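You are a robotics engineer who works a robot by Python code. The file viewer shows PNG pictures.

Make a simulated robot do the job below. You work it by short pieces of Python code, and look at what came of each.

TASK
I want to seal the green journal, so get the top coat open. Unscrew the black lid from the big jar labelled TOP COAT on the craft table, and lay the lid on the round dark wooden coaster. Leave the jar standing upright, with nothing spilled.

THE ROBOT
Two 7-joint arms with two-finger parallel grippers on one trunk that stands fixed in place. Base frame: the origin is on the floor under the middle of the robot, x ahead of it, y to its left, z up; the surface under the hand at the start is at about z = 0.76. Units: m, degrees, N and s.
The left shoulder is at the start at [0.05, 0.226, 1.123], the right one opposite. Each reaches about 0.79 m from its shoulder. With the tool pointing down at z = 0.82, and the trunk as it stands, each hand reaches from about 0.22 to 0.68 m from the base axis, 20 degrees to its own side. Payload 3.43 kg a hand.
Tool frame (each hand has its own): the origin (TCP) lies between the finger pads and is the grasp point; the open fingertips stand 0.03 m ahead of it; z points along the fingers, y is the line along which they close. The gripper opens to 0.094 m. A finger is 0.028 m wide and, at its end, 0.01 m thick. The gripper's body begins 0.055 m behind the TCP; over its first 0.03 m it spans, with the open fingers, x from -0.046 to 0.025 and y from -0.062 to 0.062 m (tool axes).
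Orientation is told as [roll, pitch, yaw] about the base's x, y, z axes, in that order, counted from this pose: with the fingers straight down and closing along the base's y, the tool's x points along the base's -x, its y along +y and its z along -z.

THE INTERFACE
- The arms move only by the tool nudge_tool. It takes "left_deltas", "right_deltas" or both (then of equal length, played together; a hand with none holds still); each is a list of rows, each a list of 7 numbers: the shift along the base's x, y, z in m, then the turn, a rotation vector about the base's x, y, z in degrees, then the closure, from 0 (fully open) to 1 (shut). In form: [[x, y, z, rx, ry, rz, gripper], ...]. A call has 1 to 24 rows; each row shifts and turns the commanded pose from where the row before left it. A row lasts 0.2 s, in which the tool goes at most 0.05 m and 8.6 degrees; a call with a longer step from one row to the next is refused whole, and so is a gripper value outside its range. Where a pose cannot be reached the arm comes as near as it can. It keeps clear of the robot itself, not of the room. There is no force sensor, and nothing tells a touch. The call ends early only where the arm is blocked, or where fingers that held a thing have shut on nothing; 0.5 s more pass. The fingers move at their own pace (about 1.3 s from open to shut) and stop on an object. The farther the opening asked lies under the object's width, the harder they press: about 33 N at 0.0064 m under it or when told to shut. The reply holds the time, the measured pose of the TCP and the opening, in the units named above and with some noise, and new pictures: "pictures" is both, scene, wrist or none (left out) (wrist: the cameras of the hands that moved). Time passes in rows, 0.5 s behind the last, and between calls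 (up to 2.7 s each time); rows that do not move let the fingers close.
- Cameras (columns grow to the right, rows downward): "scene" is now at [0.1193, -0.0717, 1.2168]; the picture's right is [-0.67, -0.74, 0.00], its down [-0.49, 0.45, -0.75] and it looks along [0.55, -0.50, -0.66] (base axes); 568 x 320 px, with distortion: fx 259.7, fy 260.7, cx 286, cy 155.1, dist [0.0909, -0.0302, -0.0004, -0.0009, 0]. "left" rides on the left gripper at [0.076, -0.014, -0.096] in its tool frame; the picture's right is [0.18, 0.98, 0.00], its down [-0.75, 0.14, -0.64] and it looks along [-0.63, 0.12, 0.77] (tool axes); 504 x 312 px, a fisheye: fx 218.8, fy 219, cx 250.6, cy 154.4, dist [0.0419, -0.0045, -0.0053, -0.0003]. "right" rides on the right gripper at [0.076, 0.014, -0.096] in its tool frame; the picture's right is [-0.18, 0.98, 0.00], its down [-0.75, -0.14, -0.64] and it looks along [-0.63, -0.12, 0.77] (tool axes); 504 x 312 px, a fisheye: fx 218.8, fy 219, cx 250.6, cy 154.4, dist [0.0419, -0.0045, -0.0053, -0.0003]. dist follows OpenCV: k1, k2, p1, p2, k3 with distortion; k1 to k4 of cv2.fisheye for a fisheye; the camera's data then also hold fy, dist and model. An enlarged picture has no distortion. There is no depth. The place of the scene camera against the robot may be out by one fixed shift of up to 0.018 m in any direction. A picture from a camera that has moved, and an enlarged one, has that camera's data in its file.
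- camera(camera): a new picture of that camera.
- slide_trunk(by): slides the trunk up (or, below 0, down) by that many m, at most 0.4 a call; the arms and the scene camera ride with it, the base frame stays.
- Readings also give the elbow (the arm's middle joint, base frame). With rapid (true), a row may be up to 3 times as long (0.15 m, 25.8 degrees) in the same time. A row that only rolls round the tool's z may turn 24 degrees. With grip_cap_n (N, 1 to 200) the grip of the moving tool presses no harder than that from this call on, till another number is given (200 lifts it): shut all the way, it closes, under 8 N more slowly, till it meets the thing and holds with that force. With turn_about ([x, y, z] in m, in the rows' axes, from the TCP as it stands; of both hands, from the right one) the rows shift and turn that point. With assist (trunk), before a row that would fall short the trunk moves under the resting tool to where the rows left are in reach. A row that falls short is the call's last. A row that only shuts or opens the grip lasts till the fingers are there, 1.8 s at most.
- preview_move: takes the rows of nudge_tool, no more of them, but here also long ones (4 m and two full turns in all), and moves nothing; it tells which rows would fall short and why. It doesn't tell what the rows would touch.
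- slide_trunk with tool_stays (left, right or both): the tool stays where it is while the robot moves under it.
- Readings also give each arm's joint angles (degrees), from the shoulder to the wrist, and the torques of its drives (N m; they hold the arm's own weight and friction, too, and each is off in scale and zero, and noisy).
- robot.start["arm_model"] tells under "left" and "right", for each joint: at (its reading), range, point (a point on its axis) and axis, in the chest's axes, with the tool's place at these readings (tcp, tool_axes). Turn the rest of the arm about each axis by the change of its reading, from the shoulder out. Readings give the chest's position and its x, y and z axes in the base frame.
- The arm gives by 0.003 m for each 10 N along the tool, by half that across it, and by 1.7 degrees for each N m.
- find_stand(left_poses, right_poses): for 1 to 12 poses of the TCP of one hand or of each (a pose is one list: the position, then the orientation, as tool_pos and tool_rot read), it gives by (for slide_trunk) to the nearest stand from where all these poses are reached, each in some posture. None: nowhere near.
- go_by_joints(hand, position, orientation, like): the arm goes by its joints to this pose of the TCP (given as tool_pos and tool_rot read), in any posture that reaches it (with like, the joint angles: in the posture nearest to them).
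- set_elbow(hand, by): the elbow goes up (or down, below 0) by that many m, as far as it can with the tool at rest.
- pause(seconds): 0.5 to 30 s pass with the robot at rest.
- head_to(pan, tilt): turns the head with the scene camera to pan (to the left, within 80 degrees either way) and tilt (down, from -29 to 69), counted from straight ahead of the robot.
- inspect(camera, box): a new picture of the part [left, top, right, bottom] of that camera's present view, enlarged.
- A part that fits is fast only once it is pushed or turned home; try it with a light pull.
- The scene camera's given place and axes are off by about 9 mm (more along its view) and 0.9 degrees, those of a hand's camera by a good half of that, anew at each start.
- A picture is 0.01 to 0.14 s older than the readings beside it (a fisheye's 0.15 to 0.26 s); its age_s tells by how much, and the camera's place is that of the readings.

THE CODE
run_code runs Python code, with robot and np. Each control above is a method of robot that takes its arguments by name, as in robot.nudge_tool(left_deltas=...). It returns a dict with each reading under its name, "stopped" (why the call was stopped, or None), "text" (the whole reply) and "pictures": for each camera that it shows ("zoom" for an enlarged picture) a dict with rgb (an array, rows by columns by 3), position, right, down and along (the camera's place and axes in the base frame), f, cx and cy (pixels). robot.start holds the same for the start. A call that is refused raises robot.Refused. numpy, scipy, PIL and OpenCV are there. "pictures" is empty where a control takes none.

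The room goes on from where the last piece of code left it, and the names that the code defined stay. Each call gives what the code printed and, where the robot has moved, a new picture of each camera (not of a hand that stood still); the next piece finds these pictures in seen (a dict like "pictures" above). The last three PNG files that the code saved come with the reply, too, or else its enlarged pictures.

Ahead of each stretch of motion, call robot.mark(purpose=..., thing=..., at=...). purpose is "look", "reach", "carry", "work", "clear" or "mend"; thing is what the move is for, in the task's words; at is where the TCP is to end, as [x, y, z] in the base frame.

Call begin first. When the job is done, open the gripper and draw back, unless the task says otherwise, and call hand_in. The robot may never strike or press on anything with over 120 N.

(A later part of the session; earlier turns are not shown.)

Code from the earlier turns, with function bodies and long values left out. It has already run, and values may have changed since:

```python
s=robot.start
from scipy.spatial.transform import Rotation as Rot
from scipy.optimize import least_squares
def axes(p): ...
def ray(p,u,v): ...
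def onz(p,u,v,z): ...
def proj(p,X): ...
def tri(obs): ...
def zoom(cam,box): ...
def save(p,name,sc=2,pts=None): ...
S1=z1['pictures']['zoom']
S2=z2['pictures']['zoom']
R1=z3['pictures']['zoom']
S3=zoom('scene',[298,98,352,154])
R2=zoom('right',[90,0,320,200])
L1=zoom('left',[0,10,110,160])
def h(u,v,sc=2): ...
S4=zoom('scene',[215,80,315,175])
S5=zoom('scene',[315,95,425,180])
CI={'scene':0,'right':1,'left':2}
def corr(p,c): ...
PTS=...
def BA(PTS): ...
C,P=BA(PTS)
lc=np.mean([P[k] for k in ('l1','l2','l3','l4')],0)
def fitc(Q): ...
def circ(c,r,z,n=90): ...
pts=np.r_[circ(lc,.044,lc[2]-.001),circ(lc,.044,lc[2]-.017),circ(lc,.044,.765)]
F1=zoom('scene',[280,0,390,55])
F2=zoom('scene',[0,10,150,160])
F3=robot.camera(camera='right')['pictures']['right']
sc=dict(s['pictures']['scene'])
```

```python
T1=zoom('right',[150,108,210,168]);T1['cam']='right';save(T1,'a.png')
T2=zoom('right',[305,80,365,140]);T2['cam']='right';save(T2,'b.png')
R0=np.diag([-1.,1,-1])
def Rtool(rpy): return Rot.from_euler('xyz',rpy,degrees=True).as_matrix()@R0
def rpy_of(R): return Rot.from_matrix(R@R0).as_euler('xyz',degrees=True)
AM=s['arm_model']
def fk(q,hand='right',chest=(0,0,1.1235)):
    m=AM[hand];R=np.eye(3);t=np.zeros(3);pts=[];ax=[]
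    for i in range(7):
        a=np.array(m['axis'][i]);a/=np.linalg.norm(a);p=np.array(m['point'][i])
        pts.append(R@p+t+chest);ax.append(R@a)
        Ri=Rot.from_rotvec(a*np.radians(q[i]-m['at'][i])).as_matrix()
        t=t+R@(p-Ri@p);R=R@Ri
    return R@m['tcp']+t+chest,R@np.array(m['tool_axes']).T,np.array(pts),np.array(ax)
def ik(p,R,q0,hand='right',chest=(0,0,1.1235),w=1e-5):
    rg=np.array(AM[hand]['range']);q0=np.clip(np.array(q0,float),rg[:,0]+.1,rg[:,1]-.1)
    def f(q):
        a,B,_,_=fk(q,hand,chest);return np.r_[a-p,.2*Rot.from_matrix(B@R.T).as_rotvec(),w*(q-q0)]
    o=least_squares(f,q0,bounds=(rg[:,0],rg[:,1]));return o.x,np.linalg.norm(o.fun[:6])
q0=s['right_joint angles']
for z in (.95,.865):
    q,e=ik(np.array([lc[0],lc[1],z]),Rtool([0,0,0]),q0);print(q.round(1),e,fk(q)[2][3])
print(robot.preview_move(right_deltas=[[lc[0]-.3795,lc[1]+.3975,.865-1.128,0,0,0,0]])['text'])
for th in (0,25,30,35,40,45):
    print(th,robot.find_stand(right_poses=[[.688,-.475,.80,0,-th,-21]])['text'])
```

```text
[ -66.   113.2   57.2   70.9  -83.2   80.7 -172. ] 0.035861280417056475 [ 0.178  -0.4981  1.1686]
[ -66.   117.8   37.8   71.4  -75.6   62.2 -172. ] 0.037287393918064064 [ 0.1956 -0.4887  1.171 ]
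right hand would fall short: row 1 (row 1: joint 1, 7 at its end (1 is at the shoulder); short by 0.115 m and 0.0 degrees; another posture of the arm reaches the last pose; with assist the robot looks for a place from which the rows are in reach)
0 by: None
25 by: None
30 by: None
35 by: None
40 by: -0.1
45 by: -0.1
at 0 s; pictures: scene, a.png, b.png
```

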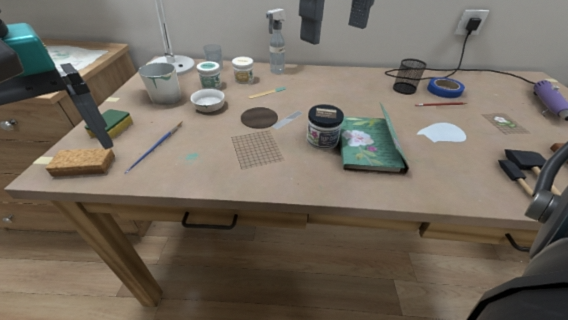

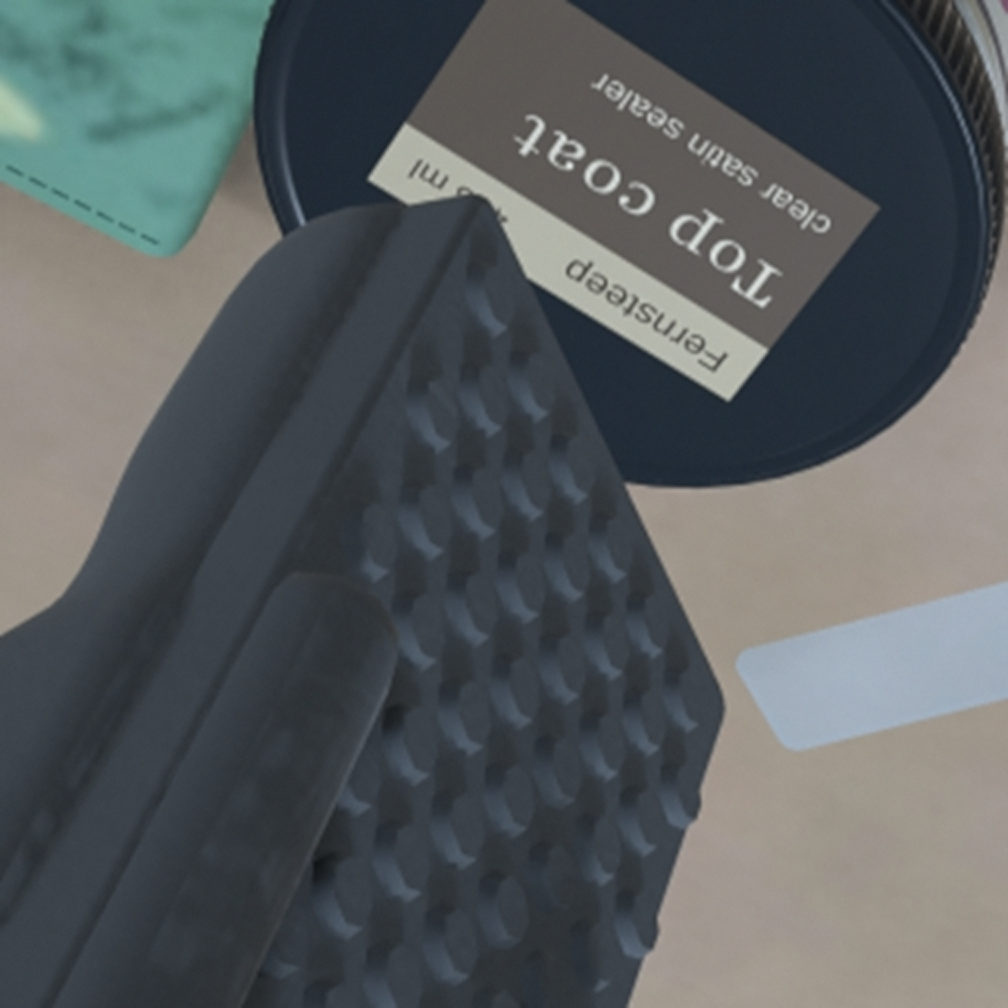

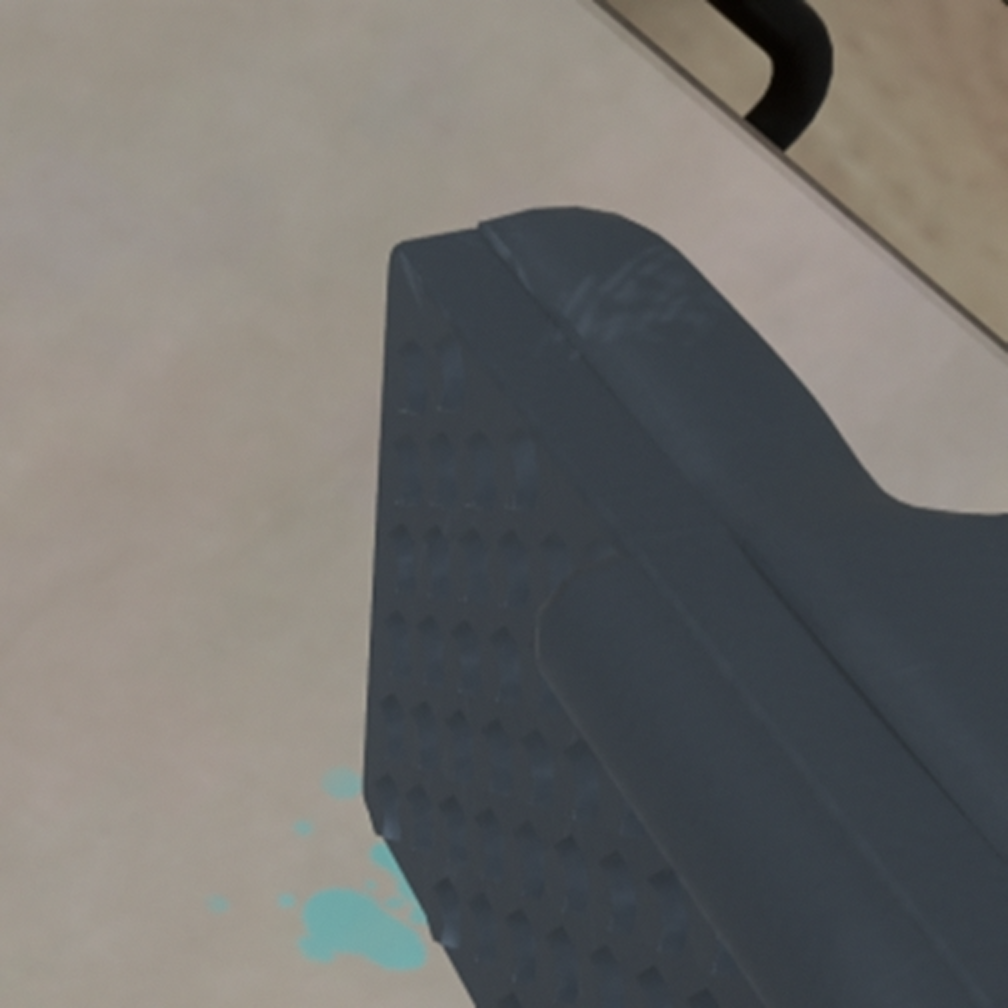

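```python
tp=np.array([0.3793,-0.3973,1.1285]);Rt=Rtool([0.05,0.05,0])
print(T1['position'],T1['along'],F3['position'])
cor=[(T1,485,192),(T1,727,705),(T2,392,245),(T2,363,795)]
for CC in (np.zeros(18),C):
    for p,u,v in cor:
        print((onz(corr(p,CC),*h(u,v),tp[2]-.03)-tp)@Rt)
    print()
    for a,b in [((T1,485,192),(F1,851,334)),((T1,727,705),(F1,703,289)),((T2,392,245),(F1,408,474))]:
        X,e=tri([(corr(p,CC),*h(u,v)) for p,u,v in (a,b)]);print('tri',(X-tp)@Rt,e)
rng=np.random.default_rng(0);rg=np.array(AM['right']['range'])
for cz in (1.1235,1.0235):
    print('chest',cz);sol=[]
    for k in range(40):
        q,e=ik(np.array([lc[0],lc[1],.865]),Rtool([0,0,rng.choice([0,90,180,270])]),rng.uniform(rg[:,0],rg[:,1]),chest=(0,0,cz))
        if e<1e-3: sol.append((q,fk(q,chest=(0,0,cz))))
    for q,f in sorted(sol,key=lambda a:a[0][0])[::2]: print(q.round(0),f[2][3].round(3),rpy_of(f[1]).round(0))
```

```text
[ 0.302  -0.383   1.2233] [ 0.6315 -0.1168 -0.7666] [ 0.302  -0.383   1.2233]
[ 0.0158 -0.0473  0.03  ]
[-0.0134 -0.0472  0.0299]
[0.0171 0.0537 0.0301]
[-0.0114  0.054   0.03  ]

tri [ 0.0139 -0.0528  0.0389] [0.0027, 0.0027]
tri [-0.0145 -0.0518  0.0372] [0.0039, 0.0039]
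tri [0.0195 0.0524 0.0326] [0.0036, 0.0036]
[ 0.0164 -0.0463  0.03  ]
[-0.0117 -0.0462  0.0299]
[0.0173 0.0513 0.0301]
[-0.0103  0.0515  0.03  ]

tri [ 0.0174 -0.0451  0.0277] [0.0002, 0.0002]
tri [-0.0102 -0.045   0.0276] [0.0001, 0.0001]
tri [0.0183 0.0506 0.0277] [0.0001, 0.0001]
chest 1.1235
[-66. 131.  16.  55. -40.  60. -19.] [ 0.243 -0.452  1.189] [  0.   0. 180.]
[  47.   43.   -2.   55. -149.  107.   68.] [ 0.227 -0.43   0.984] [-0. -0. 90.]
[  47.   44.   -6.   55.   35. -106.  159.] [ 0.223 -0.436  0.988] [  -0.    0. -180.]
[  50.   53.  -25.   55.   53. -100. -104.] [ 0.209 -0.462  1.015] [-0.  0. 90.]
[ 53.  23.  35.  55. 164. 110.  46.] [ 0.281 -0.355  0.973] [-0.  0. 90.]
[  64.   13.   59.   55.  -48. -102.  123.] [ 0.317 -0.313  1.007] [  -0.    0. -180.]
[ 67.  12.  65.  55. -55. -99.  31.] [ 0.324 -0.306  1.019] [ -0.  -0. -90.]
[ 75.   9.  79.  55. -70. -92. 117.] [ 0.338 -0.294  1.051] [  0.   0. 180.]
[ 82.   9.  91.  55.  97.  85. 115.] [ 0.344 -0.292  1.081] [-0.  0.  0.]
[ 87.   9. 100.  55.  87.  80.  25.] [ 0.346 -0.294  1.104] [-0.  0. 90.]
[ 94.  11. 113.  55.  72.  73. 117.] [ 0.344 -0.304  1.136] [-0. -0.  0.]
[ 109.   55. -147.   55.  125.  -65.   77.] [ 0.228 -0.469  1.168] [  0.  -0. -90.]
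[ 109.   55. -147.   55.  -55.   65. -103.] [ 0.228 -0.469  1.168] [ -0.   0. -90.]
chest 1.0235
[-66. 119.  54.  57. 107. -84. 171.] [ 0.201 -0.484  1.078] [   0.    0. -180.]
[-58. 123.  37.  57. -62.  79. 169.] [ 0.206 -0.475  1.102] [-0. -0.  0.]
[ -52.  147.  -16.   57.   -7.   65. -123.] [ 0.259 -0.397  1.163] [  0.  -0. -90.]
[-51. 132.  12.  57. 139. -71. 162.] [ 0.223 -0.448  1.138] [   0.    0. -180.]
[-51. 143.  -9.  57. 163. -65.  62.] [ 0.248 -0.412  1.16 ] [  0.  -0. -90.]
[  61.   51.  -18.   57.   45. -115.   74.] [ 0.231 -0.457  0.944] [  0.  -0. -90.]
[  67.   58.  -39.   57. -119.  108.   79.] [ 0.215 -0.476  0.971] [ 0. -0. 90.]
[ 71.  17.  48.  57. 135. 115.  34.] [ 0.325 -0.329  0.944] [-0.  0. 90.]
[  71.   17.   48.   57.  -45. -115.   34.] [ 0.325 -0.329  0.944] [  0.  -0. -90.]
[ 74.  15.  53.  57. 128. 113. 121.] [ 0.331 -0.32   0.954] [0. 0. 0.]
[  76.   14.   57.   57.  -56. -111.  120.] [ 0.335 -0.314  0.961] [   0.    0. -180.]
[  79.   63.  -63.   57.   76. -101.   82.] [ 0.204 -0.487  1.003] [  0.  -0. -90.]
[ 86.  64. -75.  57. -98.  98. -98.] [ 0.202 -0.49   1.017] [  0.  -0. -90.]
[ 94.  64. -89.  57.  89. -94.  83.] [ 0.2   -0.491  1.033] [  0.  -0. -90.]
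[ 101.   64. -101.   57.  -85.   91.   83.] [ 0.199 -0.49   1.047] [-0. -0. 90.]
[ 118.   60. -134.   57.  112.  -82.   80.] [ 0.203 -0.48   1.089] [  0.  -0. -90.]
[123.  24. 147.  57.  17.  65. -45.] [ 0.287 -0.359  1.16 ] [   0.    0. -180.]
at 0 s; pictures: none, as the robot has not moved
```

```python
FING=[((1,-1),[(T1,485,192),(F1,851,334)]),((-1,-1),[(T1,727,705),(F1,703,289)]),((1,1),[(T2,392,245),(F1,408,474)]),((-1,1),[(T2,363,795)])]
PTS['l1'][1].append((T1,731,403));PTS['l2'][1].append((T1,367,179));PTS['l4'][1].append((T1,880,208))
def BA(PTS,verbose=False):
    names=list(PTS);X0=[tri([(p,*h(u,v)) for p,u,v in PTS[n][1]])[0] for n in names]
    sig=np.array([.007,.007,.01,.011,.011,.011]+[.003,.003,.004,.006,.006,.006]*2)
    def res(x):
        c=x[:18];zt=x[18];w,g,ft=x[19:22];X=x[22:].reshape(-1,3);r=list(c/sig)+[(zt-.76)/.003,(w-.0138)/.0005,(g-.0478)/.0007,(ft-.0295)/.001]
        cache={}
        def ob(P,obs):
            o=[]
            for p,u,v in obs:
                if id(p) not in cache: cache[id(p)]=corr(p,c)
                o+=list((proj(cache[id(p)],P)[0]-h(u,v))/max(.8,p['f']*0.0012))
            return o
        for n,P in zip(names,X):
            if PTS[n][0]: r.append((P[2]-zt)/.0005)
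            r+=ob(P,PTS[n][1])
        for (a,b),obs in FING: r+=ob(tp+Rt@[a*w,b*g,ft],obs)
        L=[P[2] for n,P in zip(names,X) if n in('l1','l2','l3','l4')]
        r+=list((np.array(L)-np.mean(L))/.0003)
        return np.array(r)
    o=least_squares(res,np.r_[np.zeros(18),.76,.014,.048,.03,np.ravel(X0)],loss='soft_l1',x_scale=.01)
    print('cost',o.cost,'zt,w,g,tip',o.x[18:22]);print(o.x[:18].reshape(3,6))
    P=dict(zip(names,o.x[22:].reshape(-1,3)))
    if verbose:
        for n in names: print(n,P[n],[np.round(proj(corr(p,o.x[:18]),P[n])[0]-h(u,v),1).tolist() for p,u,v in PTS[n][1]])
    return o.x[:18],P
C,P=BA(PTS)
lc=np.mean([P[k] for k in ('l1','l2','l3','l4')],0);print(lc)
print('lid R',fitc([onz(corr(R1,C),*h(*a),lc[2]-.0015) for a in [(273,610),(290,530),(360,466),(470,440),(600,478),(700,565),(752,680),(720,775),(640,842),(550,856),(290,690)]]))
print('coaster',fitc([onz(corr(R2,C),*h(*a),.765) for a in [(655,788),(722,738),(788,788),(722,838)]]))
for nm,qs,yaw in [('A',[100,64,-101,57,-85,91,165],8),('A2',[86,64,-75,57,-98,98,165],8),('B',[94,64,-89,57,89,-94,165],-172),('B2',[79,63,-63,57,76,-101,165],-172),('B3',[70,60,-45,57,64,-106,165],-172)]:
    q,e=ik(np.array([lc[0],lc[1],1.02]),Rtool([0,0,yaw]),qs);print(nm,q.round(0),round(e,4))
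    for t in np.linspace(0,1,7):
        f=fk(np.array(q0)*(1-t)+q*t);print('   ',f[0].round(3),f[1][:,2].round(2),f[2][3].round(2))
```

```text
cost 12.099383166856075 zt,w,g,tip [0.7593 0.0137 0.048  0.0295]
[[-0.0035 -0.0064 -0.      0.0011  0.0075 -0.0194]
 [-0.0031  0.0016  0.0084  0.0024 -0.0004  0.0133]
 [-0.0006  0.0021  0.0012 -0.0052 -0.0039  0.0002]]
[ 0.4908 -0.55    0.8485]
lid R (array([ 0.491 , -0.5506,  0.0462]), np.float64(0.0008615699579265432))
coaster (array([ 0.6929, -0.4791,  0.0584]), np.float64(0.00010540140682593208))
A [ 107.   61. -100.   52.  -86.   98.  163.] 0.0
    [ 0.379 -0.397  1.128] [ 0. -0. -1.] [ 0.1  -0.47  1.29]
    [ 0.357 -0.499  1.115] [ 0.1   0.1  -0.99] [ 0.05 -0.5   1.25]
    [ 0.344 -0.557  1.063] [ 0.15  0.21 -0.97] [ 0.04 -0.52  1.19]
    [ 0.36  -0.572  1.002] [ 0.14  0.3  -0.94] [ 0.06 -0.53  1.14]
    [ 0.4   -0.56   0.962] [ 0.08  0.32 -0.94] [ 0.11 -0.52  1.11]
    [ 0.45  -0.545  0.965] [ 0.02  0.22 -0.97] [ 0.16 -0.51  1.12]
    [ 0.491 -0.55   1.02 ] [ 0. -0. -1.] [ 0.21 -0.48  1.17]
A2 [  93.   61.  -75.   52. -100.  105.  162.] 0.0
    [ 0.379 -0.397  1.128] [ 0. -0. -1.] [ 0.1  -0.47  1.29]
    [ 0.361 -0.497  1.124] [ 0.11  0.06 -0.99] [ 0.05 -0.5   1.25]
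    [ 0.348 -0.562  1.083] [ 0.16  0.13 -0.98] [ 0.04 -0.52  1.19]
    [ 0.359 -0.588  1.028] [ 0.16  0.2  -0.97] [ 0.06 -0.53  1.14]
    [ 0.394 -0.583  0.987] [ 0.11  0.23 -0.97] [ 0.11 -0.52  1.11]
    [ 0.443 -0.565  0.981] [ 0.04  0.17 -0.98] [ 0.16 -0.51  1.11]
    [ 0.491 -0.55   1.02 ] [ 0. -0. -1.] [ 0.21 -0.48  1.14]
B [ 100.   62.  -88.   52.   87. -101.  163.] 0.0
    [ 0.379 -0.397  1.128] [ 0. -0. -1.] [ 0.1  -0.47  1.29]
    [ 0.453 -0.416  1.191] [ 0.6   0.51 -0.61] [ 0.05 -0.5   1.25]
    [ 0.498 -0.54   1.268] [0.96 0.28 0.05] [ 0.04 -0.52  1.19]
    [ 0.506 -0.694  1.23 ] [ 0.92 -0.34  0.18] [ 0.06 -0.53  1.14]
    [ 0.515 -0.744  1.099] [ 0.72 -0.63 -0.3 ] [ 0.11 -0.52  1.11]
    [ 0.52  -0.668  1.003] [ 0.42 -0.4  -0.82] [ 0.16 -0.51  1.11]
    [ 0.491 -0.55   1.02 ] [ 0. -0. -1.] [ 0.21 -0.48  1.15]
B2 [  87.   60.  -63.   52.   73. -108.  161.] 0.0
    [ 0.379 -0.397  1.128] [ 0. -0. -1.] [ 0.1  -0.47  1.29]
    [ 0.46  -0.411  1.202] [ 0.62  0.5  -0.6 ] [ 0.05 -0.5   1.25]
    [ 0.5   -0.534  1.296] [0.96 0.26 0.1 ] [ 0.04 -0.52  1.19]
    [ 0.496 -0.698  1.275] [ 0.88 -0.39  0.27] [ 0.06 -0.53  1.14]
    [ 0.497 -0.764  1.141] [ 0.66 -0.72 -0.22] [ 0.11 -0.52  1.1 ]
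    [ 0.508 -0.688  1.025] [ 0.4  -0.46 -0.79] [ 0.16 -0.51  1.1 ]
    [ 0.491 -0.55   1.02 ] [ 0. -0. -1.] [ 0.22 -0.48  1.12]
B3 [  79.   57.  -46.   52.   62. -113.  159.] 0.0
    [ 0.379 -0.397  1.128] [ 0. -0. -1.] [ 0.1  -0.47  1.29]
    [ 0.465 -0.408  1.209] [ 0.64  0.49 -0.59] [ 0.06 -0.5   1.24]
    [ 0.501 -0.531  1.315] [0.96 0.25 0.14] [ 0.05 -0.52  1.19]
    [ 0.487 -0.701  1.303] [ 0.85 -0.42  0.34] [ 0.07 -0.53  1.13]
    [ 0.483 -0.776  1.166] [ 0.61 -0.77 -0.16] [ 0.11 -0.52  1.1 ]
    [ 0.5   -0.7    1.037] [ 0.38 -0.51 -0.77] [ 0.17 -0.5   1.09]
    [ 0.491 -0.55   1.02 ] [ 0. -0. -1.] [ 0.23 -0.47  1.1 ]
at 0 s; pictures: none, as the robot has not moved
```

```python
def show(r,hand='right'):
    print('t',r['time'],'stopped',r['stopped'],'pos',r[hand+'_tool_pos'],'rot',r[hand+'_tool_rot'],'open',r[hand+'_opening'],'\n q',r[hand+'_joint angles'],'\n tau',r[hand+'_joint torques'],'elbow',r[hand+'_elbow'],'chest',r['chest position'])
tg=np.array([0.466,-0.552,1.015])
q,e=ik(tg,Rtool([0,0,8]),[93,64,-75,57,-100,103,163]);print(q,e)
robot.mark(purpose='reach',thing='black lid of the TOP COAT jar',at=[0.491,-0.550,0.864])
r=robot.go_by_joints(hand='right',position=tg.tolist(),orientation=[0,0,8],like=q.tolist());show(r)
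rA=r
WA=robot.camera(camera='right')['pictures']['right'];WA['cam']='right'
u,v=proj(corr(WA,C),lc)[0]
ZA=zoom('right',[int(u-62),int(v-62),int(u+62),int(v+62)]);ZA['cam']='right'
save(corr(ZA,C),'a.png',2,np.r_[circ(lc,.0462,lc[2]-.0015),[P[k] for k in ('l1','l2','l3','l4')]])
```

```text
[ 91.6582  67.1748 -74.9565  61.1862 -97.5879 104.7788 165.1054] 4.0124187723443616e-07
t 6.7 stopped None pos [0.4653, -0.5523, 1.0135] rot [0.0, 0.3, 8.1] open 0.0939 
 q [90.6, 66.8, -73.1, 60.9, -98.6, 105.5, 164.9] 
 tau [11.07, -0.66, 5.09, 0.29, -0.08, 0.01, 0.04] elbow [0.1862, -0.4954, 1.1294] chest [0.0006, -0.0001, 1.1244]
at 7 s; pictures: scene, right, a.png
```

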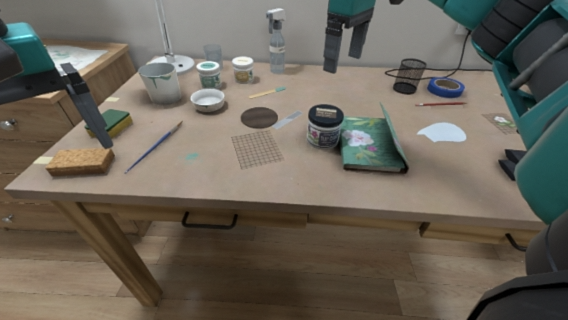

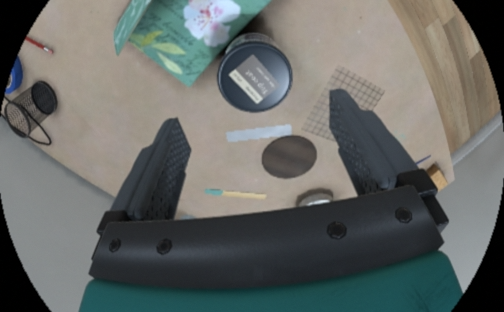

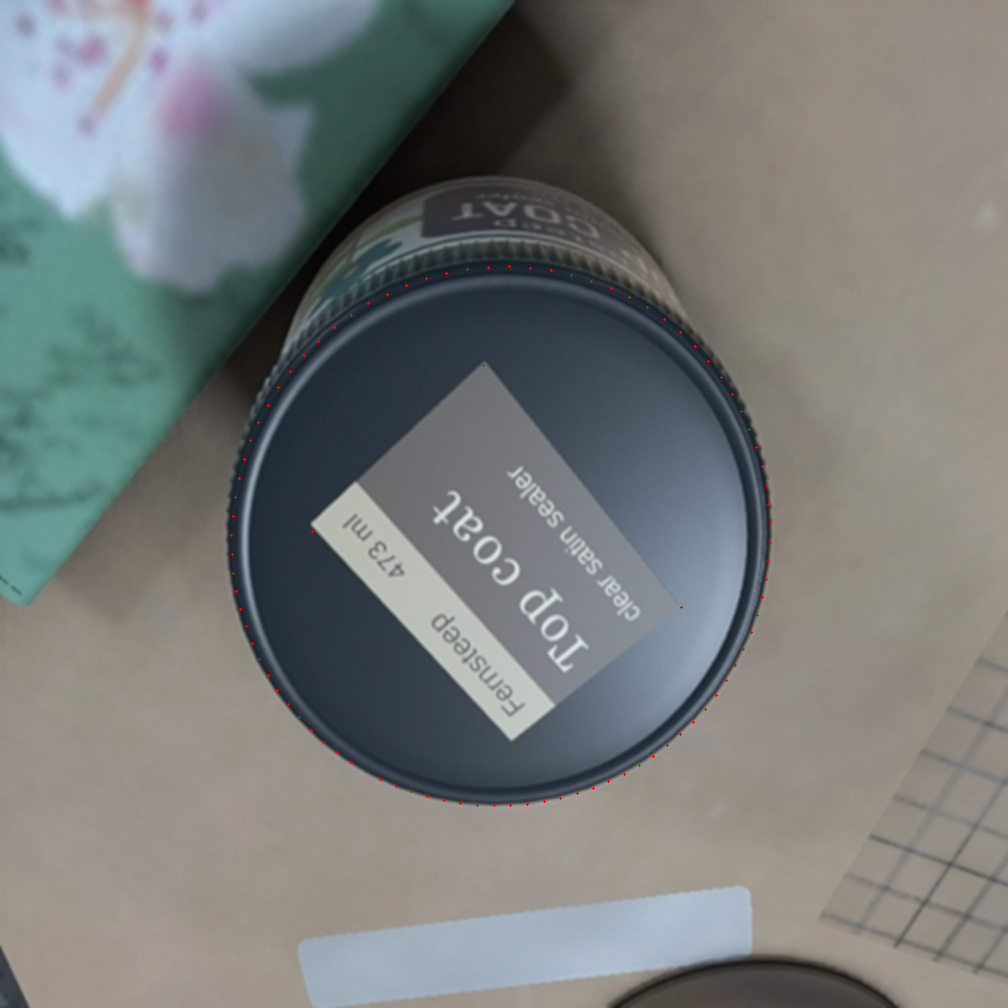

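```python
ZA2=zoom('right',[215,55,395,190]);ZA2['cam']='right'
r=robot.slide_trunk(by=-0.105);show(r);rB=r
def Z(cam,box):
    p=zoom(cam,[int(b) for b in box]);p['cam']=cam;return p
WB=robot.camera(camera='right')['pictures']['right'];WB['cam']='right'
u,v=proj(corr(WB,C),lc)[0];print(u,v)
ZB=Z('right',[u-85,max(0,v-85),u+85,v+85])
save(corr(ZB,C),'a.png',2,np.r_[circ(lc,.0462,lc[2]-.0015),[P[k] for k in ('l1','l2','l3','l4')]])
SB=robot.camera(camera='scene')['pictures']['scene'];SB['cam']='scene'
u,v=proj(corr(SB,C),lc-[0,0,.025])[0]
ZS=Z('scene',[u-40,v-36,u+40,v+36])
save(corr(ZS,C),'b.png',2,np.r_[circ(lc,.046,lc[2]-.002),circ(lc,.046,lc[2]-.016),circ(lc,.0455,.765)])
save(corr(ZA2,C),'c.png',2,circ([.6929,-.4791],.0584,.765))
```

```text
t 8.7 stopped None pos [0.4666, -0.5526, 0.9104] rot [0.0, 0.2, 8.2] open 0.0939 
 q [89.6, 66.9, -71.9, 61.1, -99.1, 105.5, 164.8] 
 tau [10.3, -0.35, 4.83, 0.71, 0.05, -0.05, 0.09] elbow [0.1883, -0.498, 1.0241] chest [0.0003, 0.0008, 1.0197]
256.5968990130563 125.50914229221209
at 9 s; pictures: scene, right, left, a.png, b.png, c.png
```

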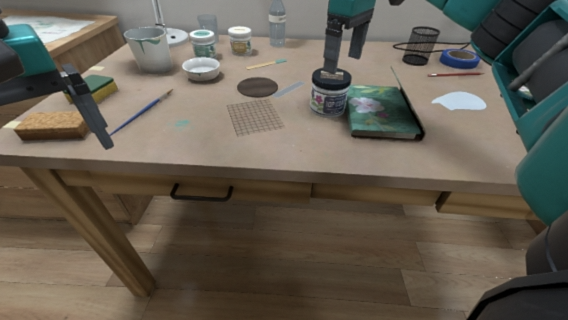

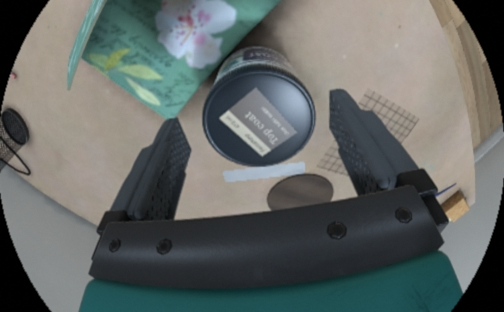

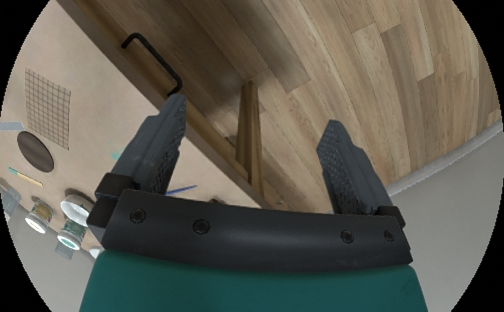

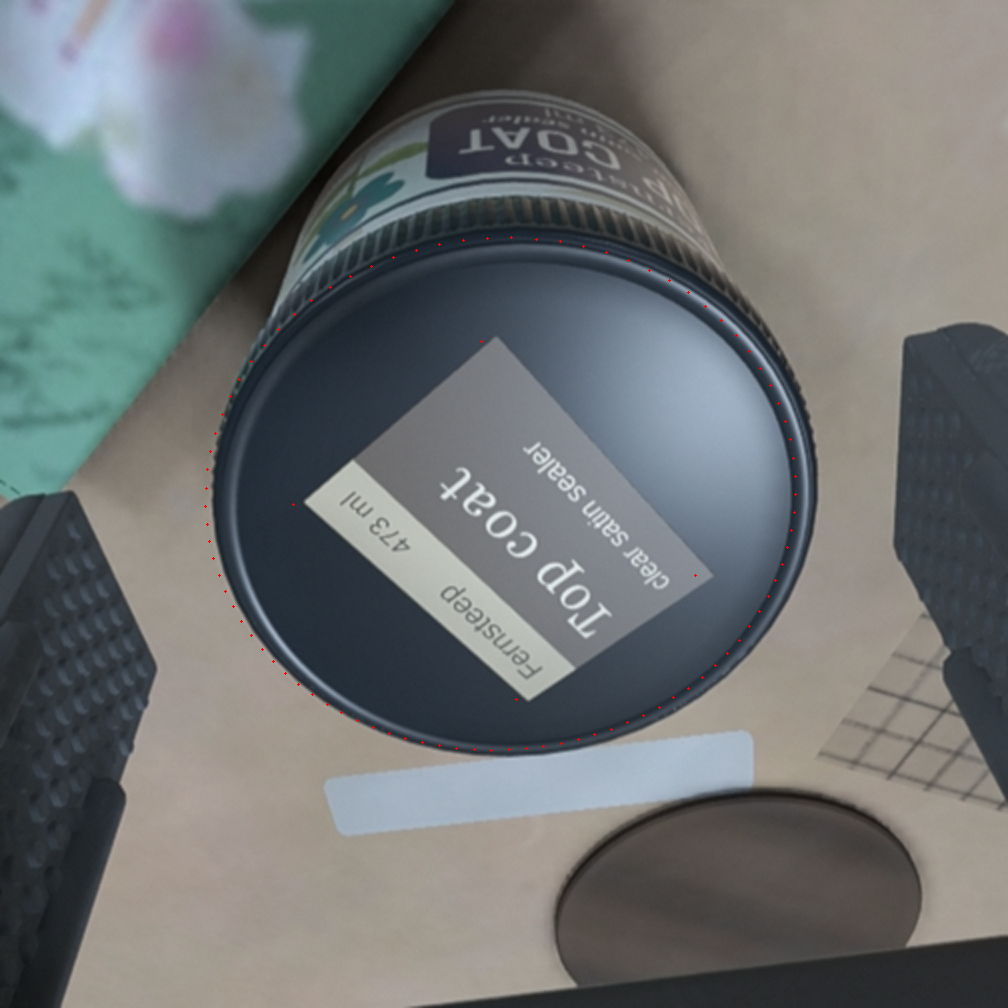

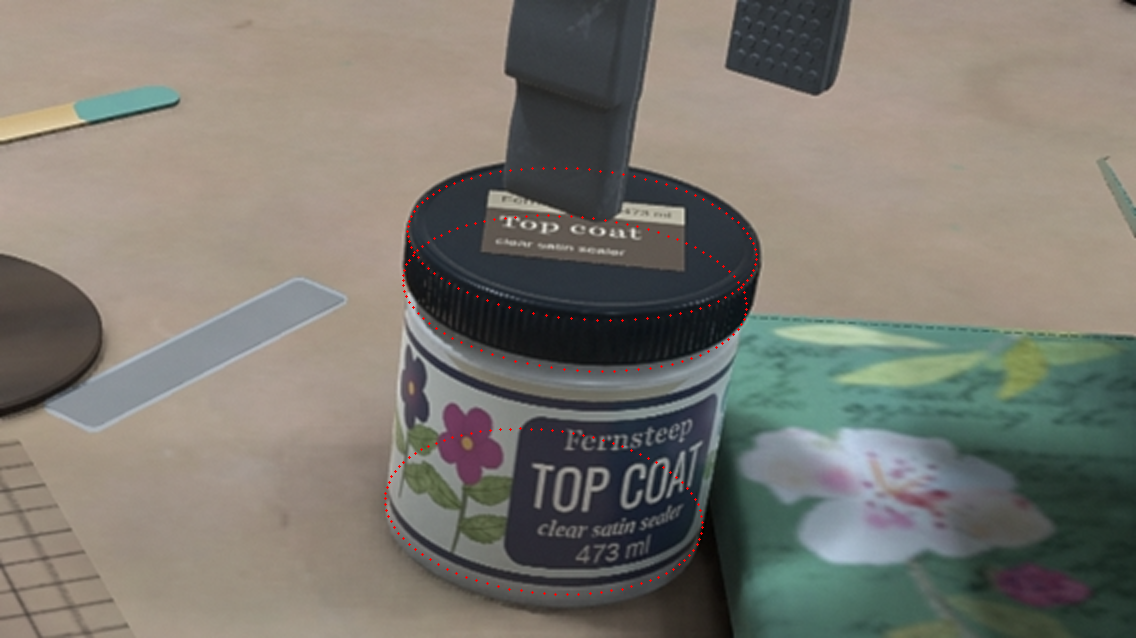

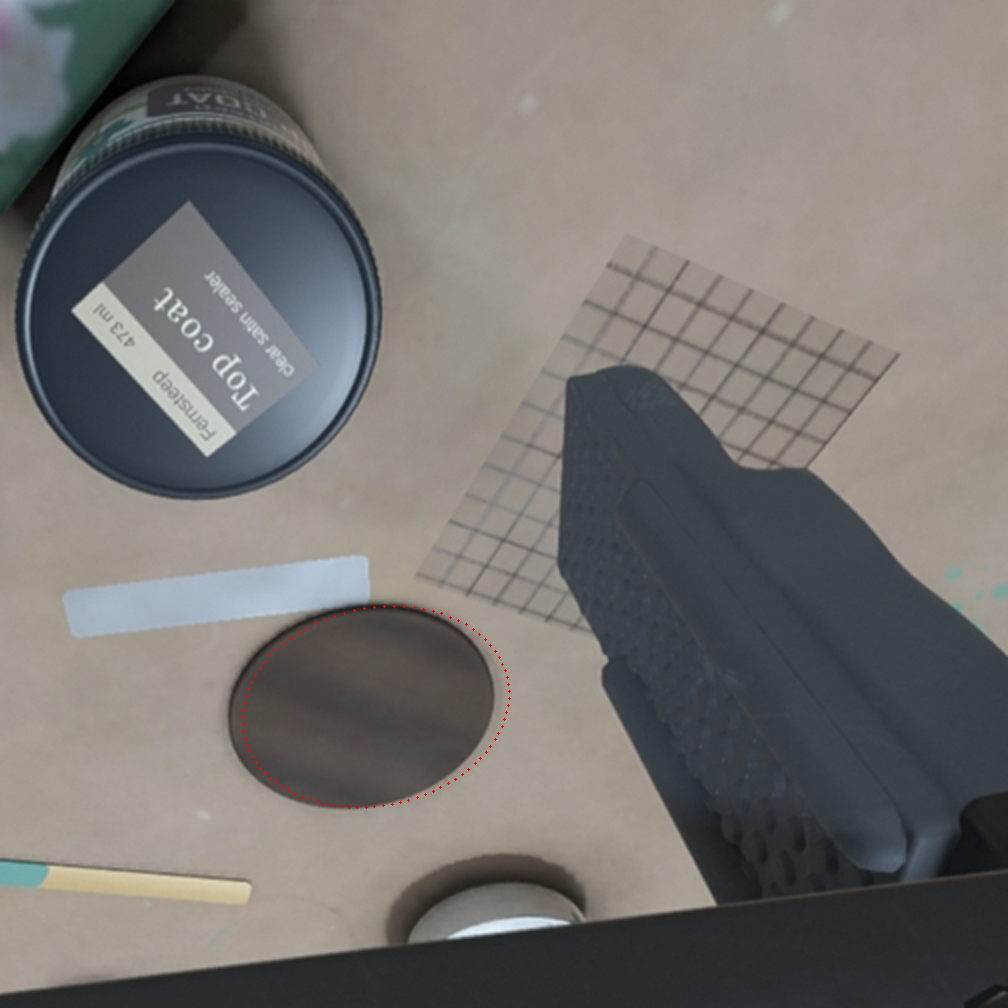

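```python
for p in (S1,S2,S3,S4,S5,F1): p['v']='s0'
for p in (R1,R2,T1,T2): p['v']='r0'
L1['v']='l0';ZA['v']=ZA2['v']='rA';ZB['v']='rB';ZS['v']='sB'
add={'l1':[(ZA,512,742),(ZB,529,702),(ZS,489,190)],'l2':[(ZA,310,524),(ZB,303,501),(ZS,686,208)],'l3':[(ZA,484,361),(ZB,497,336),(ZS,684,271)],'l4':[(ZA,682,605),(ZB,714,574),(ZS,480,251)],
'g1':[(ZA2,627,233)],'g2':[(ZA2,900,353)],'g4':[(ZA,821,917),(ZA2,416,575),(ZB,817,755)],'t1':[(ZA,296,941),(ZB,322,781),(ZS,351,298)],'t2':[(ZA2,73,639),(ZB,339,837),(ZS,300,276)],'fl':[(ZS,467,443)],'sp2':[(ZA2,204,815)],'j1':[(ZS,1101,158)]}
for k,v in add.items(): PTS[k][1].extend(v)
FING2=[((1,-1),[(ZB,72,490),(ZS,823,95)]),((-1,-1),[(ZB,158,669),(ZS,725,68)]),((1,1),[(ZB,903,339)]),((-1,1),[(ZB,895,549)])]
def corr2(p,c,d=None):
    q=corr(p,c)
    if d is not None: q=corr(q,np.tile(d,3))
    return q
def toolpose(p):
    # nominal tool pose implied by a right-hand picture
    A0=np.stack([T1['right'],T1['down'],T1['along']],1);At=Rt.T@A0;ot=Rt.T@(T1['position']-tp)
    R=axes(p)@At.T;U,_,Vt=np.linalg.svd(R);R=U@Vt
    return p['position']-R@ot,R
def BA2(PTS,FS):
    names=list(PTS);X0=[tri([(corr(p,C),*h(u,v)) for p,u,v in PTS[n][1]])[0] for n in names]
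    views=sorted({p['v'] for n in names for p,_,_ in PTS[n][1]});nv=len(views)
    sig=np.array([.007,.007,.01,.011,.011,.011]+[.003,.003,.005,.006,.006,.006]*2)
    sv=np.tile([.0005]*3+[.002]*3,nv)
    def res(x):
        c=x[:18];zt=x[18];w,g,ft=x[19:22];D=dict(zip(views,x[22:22+6*nv].reshape(-1,6)));X=x[22+6*nv:].reshape(-1,3)
        r=list(c/sig)+[(zt-.76)/.003,(w-.0138)/.0005,(g-.0478)/.0007,(ft-.0295)/.001]+list(x[22:22+6*nv]/sv)
        cache={}
        def ob(P,obs,fing=False):
            o=[]
            for p,u,v in obs:
                k=(id(p),fing and p['cam']=='right')
                if k not in cache: cache[k]=corr2(p,c,None if k[1] else D[p['v']])
                o+=list((proj(cache[k],P)[0]-h(u,v))/max(.7,p['f']*0.0008))
            return o
        for n,P in zip(names,X):
            if PTS[n][0]: r.append((P[2]-zt)/.0005)
            r+=ob(P,PTS[n][1])
        for (t_,R_),F in FS:
            for (a,b),obs in F: r+=ob(t_+R_@[a*w,b*g,ft],obs,True)
        L=[P[2] for n,P in zip(names,X) if n in('l1','l2','l3','l4')]
        r+=list((np.array(L)-np.mean(L))/.0002)
        return np.array(r)
    o=least_squares(res,np.r_[C,.76,.014,.048,.03,np.zeros(6*nv),np.ravel(X0)],loss='soft_l1',x_scale=.01,max_nfev=25)
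    print('cost',o.cost,'zt,w,g,tip',o.x[18:22]);print(o.x[:18].reshape(3,6))
    D=dict(zip(views,o.x[22:22+6*nv].reshape(-1,6)));print(D)
    return o.x[:18],D,dict(zip(names,o.x[22+6*nv:].reshape(-1,3)))
C,D,P=BA2(PTS,[((tp,Rt),FING),(toolpose(ZB),FING2)])
lc=np.mean([P[k] for k in ('l1','l2','l3','l4')],0);print(lc)
qB=corr2(ZB,C,D['rB'])
print('lid',fitc([onz(qB,*h(*a),lc[2]-.002) for a in [(212,490),(230,590),(280,670),(380,735),(510,757),(640,730),(750,650),(805,550),(818,470)]]))
print('lid',fitc([onz(corr2(ZA,C,D['rA']),*h(*a),lc[2]-.002) for a in [(226,535),(772,525),(500,805),(300,720),(700,712)]]))
print('coaster',fitc([onz(corr2(ZA2,C,D['rA']),*h(*a),.765) for a in [(230,715),(370,604),(494,695),(350,808)]]))
print('coaster',fitc([onz(corr2(R2,C,D['r0']),*h(*a),.765) for a in [(655,788),(722,738),(788,788),(722,838)]]))
LAB=np.array([P[k]-lc for k in ('l1','l2','l3','l4')]);LAB[:,2]=0;print(LAB,[np.linalg.norm(LAB[i]-LAB[i-1]) for i in range(4)])
# lid centre in the frame of the present readings
qn=corr(ZB,C);lcB=qn['position']+axes(qn)@(axes(qB).T@(lc-qB['position']));t_,R_=toolpose(ZB);print(lcB,'in tool',(lcB-t_)@R_,t_,rpy_of(R_))
save(qB,'a.png',2,np.r_[circ(lc,.0457,lc[2]-.002),circ(lc,.0457,lc[2]-.016),LAB+lc])
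save(corr2(ZS,C,D['sB']),'b.png',2,np.r_[circ(lc,.0457,lc[2]-.002),circ(lc,.0457,lc[2]-.016),circ(lc,.0457,lc[2]-.026),circ(lc,.0457,.765)])
```

```text
cost 39.44821990962625 zt,w,g,tip [0.7612 0.0137 0.0476 0.0297]
[[-0.0032 -0.0085  0.0025 -0.0015  0.0078 -0.02  ]
 [-0.0032  0.0014  0.0097  0.0045  0.0006  0.0125]
 [-0.0023  0.0012  0.0023 -0.0035 -0.0053  0.0011]]
{'l0': array([-0.0001,  0.    ,  0.    , -0.0003, -0.0005,  0.0001]), 'r0': array([ 0.0002, -0.0001, -0.0002,  0.0004, -0.0004,  0.0005]), 'rA': array([-0.0002, -0.0004, -0.0007, -0.0013,  0.012 , -0.0085]), 'rB': array([-0.0001,  0.0001,  0.0008,  0.0024, -0.0014,  0.0005]), 's0': array([0.    , 0.    , 0.    , 0.0001, 0.0004, 0.    ]), 'sB': array([-0.    , -0.    , -0.    , -0.0001, -0.0002, -0.0003])}
[ 0.489  -0.5481  0.8503]
lid (array([ 0.49  , -0.5484,  0.0464]), np.float64(0.0004713527730446851))
lid (array([ 0.4891, -0.548 ,  0.0463]), np.float64(0.00015103228213548398))
coaster (array([ 0.6907, -0.4795,  0.0585]), np.float64(0.0006723020742089997))
coaster (array([ 0.6908, -0.4781,  0.0581]), np.float64(0.00016925892605969967))
[[ 0.0326  0.0016  0.    ]
 [-0.0084 -0.0313  0.    ]
 [-0.0323 -0.0015  0.    ]
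 [ 0.0081  0.0312  0.    ]] [np.float64(0.03841323541252777), np.float64(0.05266663101337587), np.float64(0.03825521505927621), np.float64(0.052015190252350074)]
[ 0.4888 -0.5478  0.851 ] in tool [-0.0225  0.0001  0.0604] [ 0.4667 -0.5509  0.9115] [-0.0431  0.2141  8.0563]
at 9 s; pictures: a.png, b.png
```

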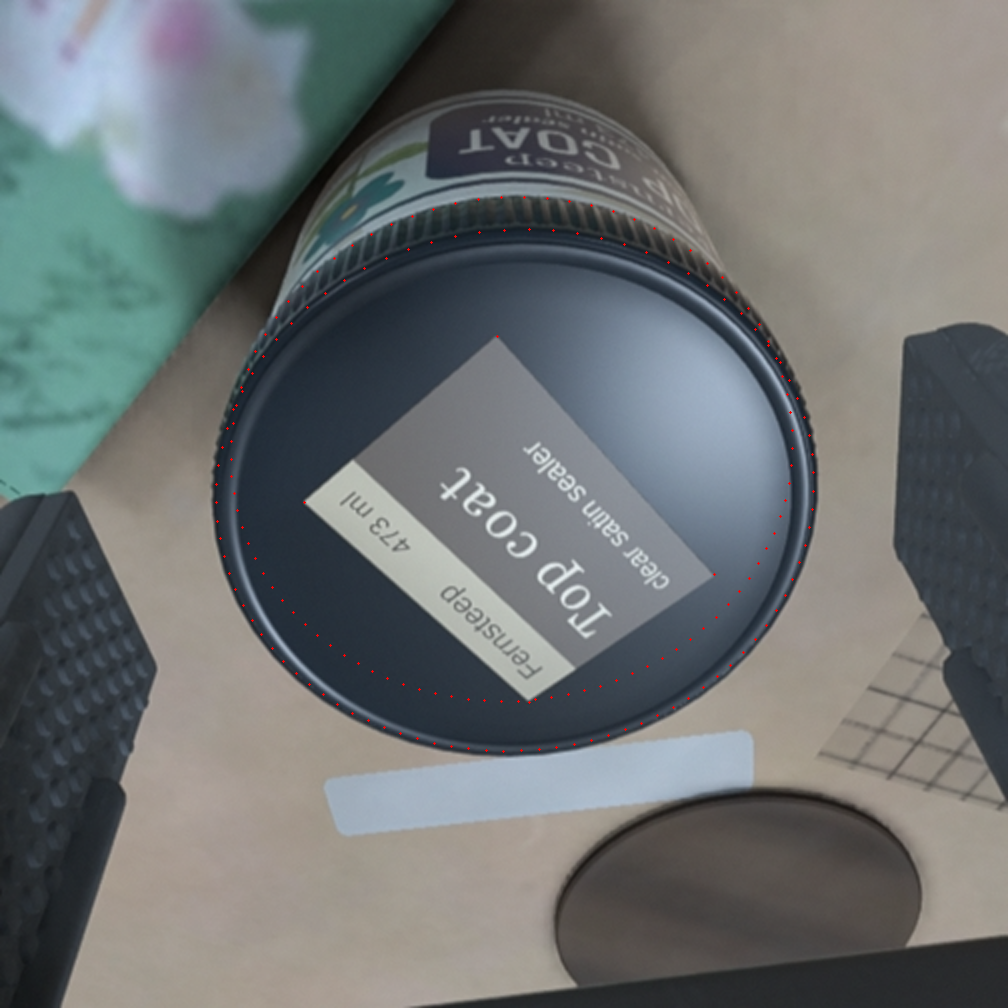

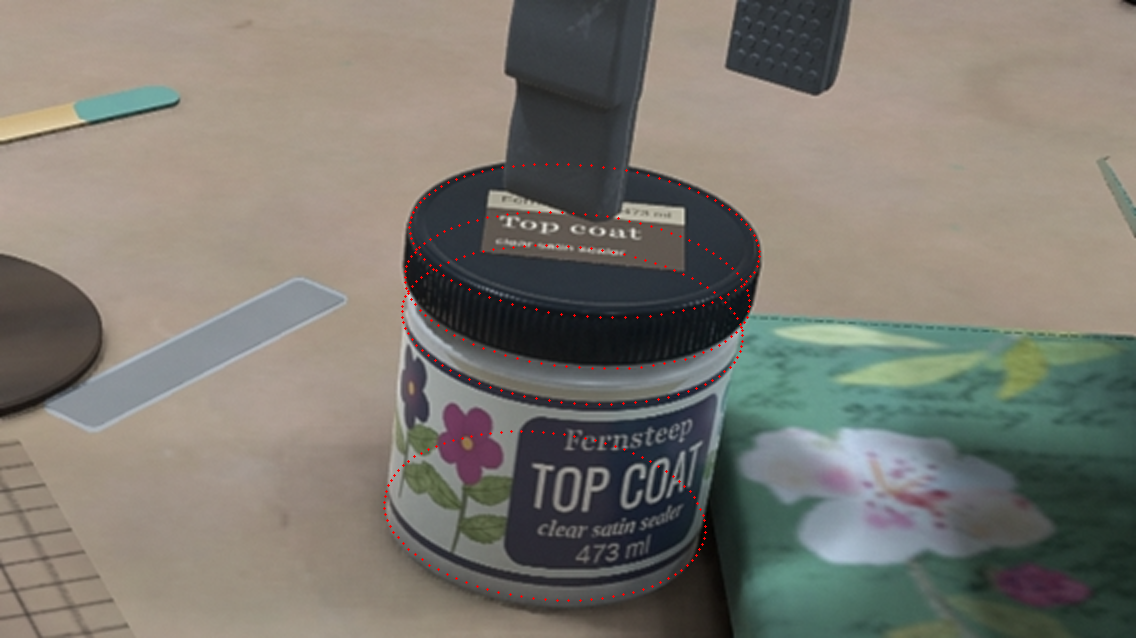

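```python
from scipy.ndimage import map_coordinates,gaussian_filter
a0=np.arctan2(*(LAB[0]-LAB[1]+LAB[3]-LAB[2])[1::-1])
hw,hh=.02617,.01917
LL=np.array([[hw,-hh,0],[-hw,-hh,0],[-hw,hh,0],[hw,hh,0]])@Rot.from_euler('z',a0).as_matrix().T
print(LL-LAB)
def labpts(x): return LL@Rot.from_euler('z',x[3],degrees=True).as_matrix().T+x[:3]
def fitlab(q,x0,rads=(14,7,4)):
    g=gaussian_filter(q['rgb'][...,0].astype(float)-.6*q['rgb'][...,2],1.);x=np.array(x0,float)
    ts=np.linspace(.1,.9,15)
    def samp(x):
        c=labpts(x);return np.concatenate([c[i]+np.outer(ts,c[(i+1)%4]-c[i]) for i in range(4)])
    for rad in rads:
        uv=proj(q,samp(x));cc=proj(q,labpts(x));N=[]
        for i in range(4):
            d=cc[(i+1)%4]-cc[i];n=np.array([-d[1],d[0]])/np.linalg.norm(d)
            if n@(cc.mean(0)-cc[i])<0:n=-n
            N+=[n]*len(ts)
        N=np.array(N);ss=np.arange(-rad,rad+.01,.25)
        pr=uv[:,None]+N[:,None]*ss[None,:,None]
        val=map_coordinates(g,[pr[...,1],pr[...,0]],order=3,mode='nearest');k=np.argmax(np.gradient(val,axis=1),1)
        tgt=uv+N*ss[k][:,None]
        o=least_squares(lambda x:((proj(q,samp(x))-tgt)*N).sum(1),x,loss='cauchy',f_scale=rad/8,x_scale=[.001,.001,.001,1]);x=o.x
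    return x,float(np.median(np.abs(o.fun)))
def lidlook(x0,name='a.png'):
    W=robot.camera(camera='right')['pictures']['right'];W['cam']='right'
    u,v=proj(corr(W,C),x0[:3])[0]
    Zp=Z('right',[u-95,max(0,v-95),u+95,v+95]);q=corr(Zp,C)
    x,e=fitlab(q,x0);t_,R_=toolpose(Zp)
    print('lid',x,'err',round(e,2),'in tool',(x[:3]-t_)@R_,'tool',t_,rpy_of(R_))
    save(q,name,2,np.r_[circ(x,.046,x[2]-.002),labpts(x)]);return x,t_,R_,Zp
print(fitlab(corr(ZB,C),[*lc,0]))
x,t_,R_,Zp=lidlook([*lc,0])
d=np.array([x[0],x[1],x[2]+.014])-t_
print(robot.preview_move(right_deltas=[[*d,0,0,0,0],[0,0,0,0,0,110,0],[0,0,0,0,0,110,0],[0,0,0,0,0,110,0]])['text'])
print(robot.camera(camera='scene')['text'])
```

```text
[[-0.0002 -0.0001  0.    ]
 [ 0.0001  0.      0.    ]
 [-0.0001 -0.      0.    ]
 [ 0.0002  0.0001  0.    ]]
(array([ 0.4886, -0.5479,  0.8513, -0.0441]), 0.10172222860079586)
lid [ 0.4885 -0.5479  0.8514 -0.0079] err 0.07 in tool [-0.0223 -0.0001  0.0601] tool [ 0.4667 -0.5509  0.9115] [-0.0431  0.2141  8.0563]
every row is in reach
taken
at 9 s; pictures: scene, a.png
```

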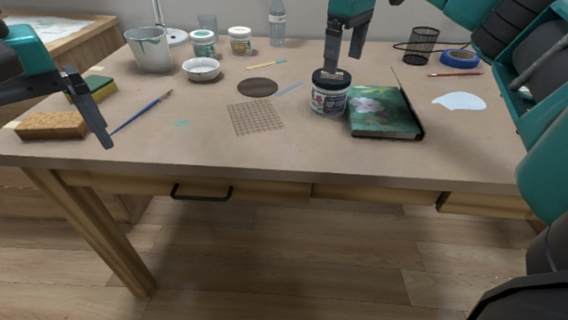

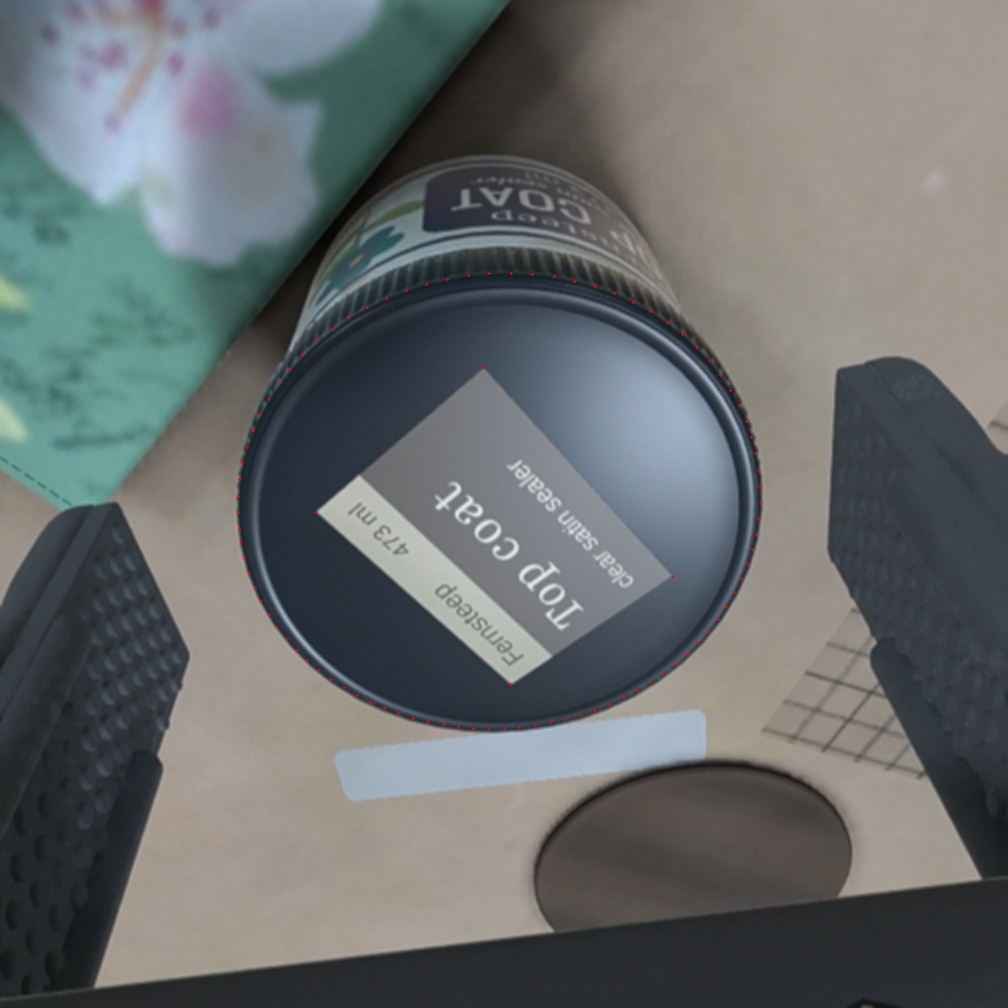

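```python
lid0=x.copy()
dxy=np.array([0.4887,-0.5479])-np.array([0.4665,-0.5512])
rows=[[*(dxy*f),dz,0,0,0,0] for f,dz in zip([0,0,0,.18,.32,.32,.18],[-.015,-.013,-.008,-.005,-.003,-.001,-.001])]
r=robot.nudge_tool(right_deltas=rows);show(r)
```

```text
t 10.5 stopped None pos [0.4877, -0.5497, 0.8643] rot [0.0, 0.3, 8.2] open 0.0939 
 q [84.8, 63.3, -72.8, 56.2, -99.2, 99.3, 163.7] 
 tau [11.51, -0.12, 4.95, 0.4, -0.06, -0.01, 0.1] elbow [0.2036, -0.4873, 1.0112] chest [0.0004, 0.0007, 1.0197]
at 10 s; pictures: scene, right
```

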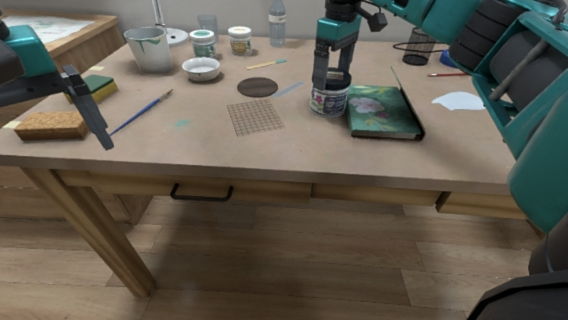

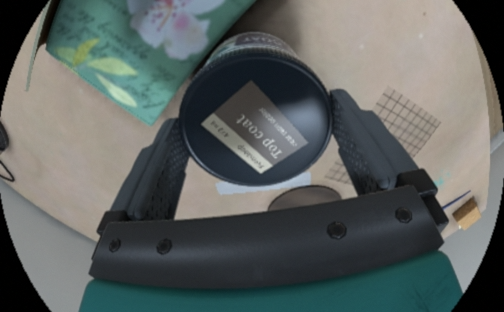

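```python
x,t_,R_,Zp=lidlook(lid0)
def scenelook(c,name='b.png',w=40,pts=None):
    Sx=robot.camera(camera='scene')['pictures']['scene'];Sx['cam']='scene'
    u,v=proj(corr(Sx,C),c)[0]
    p=Z('scene',[u-w,max(0,v-.85*w),u+w,v+.85*w]);save(corr(p,C),name,2,pts);return p
J0=scenelook(lc-[0,0,.03])
```

```text
lid [ 0.4887 -0.5495  0.8505 -0.0731] err 0.05 in tool [0.     0.0004 0.0163] tool [ 0.4888 -0.5499  0.8668] [-0.1262  0.3124  7.98  ]
at 10 s; pictures: a.png, b.png
```

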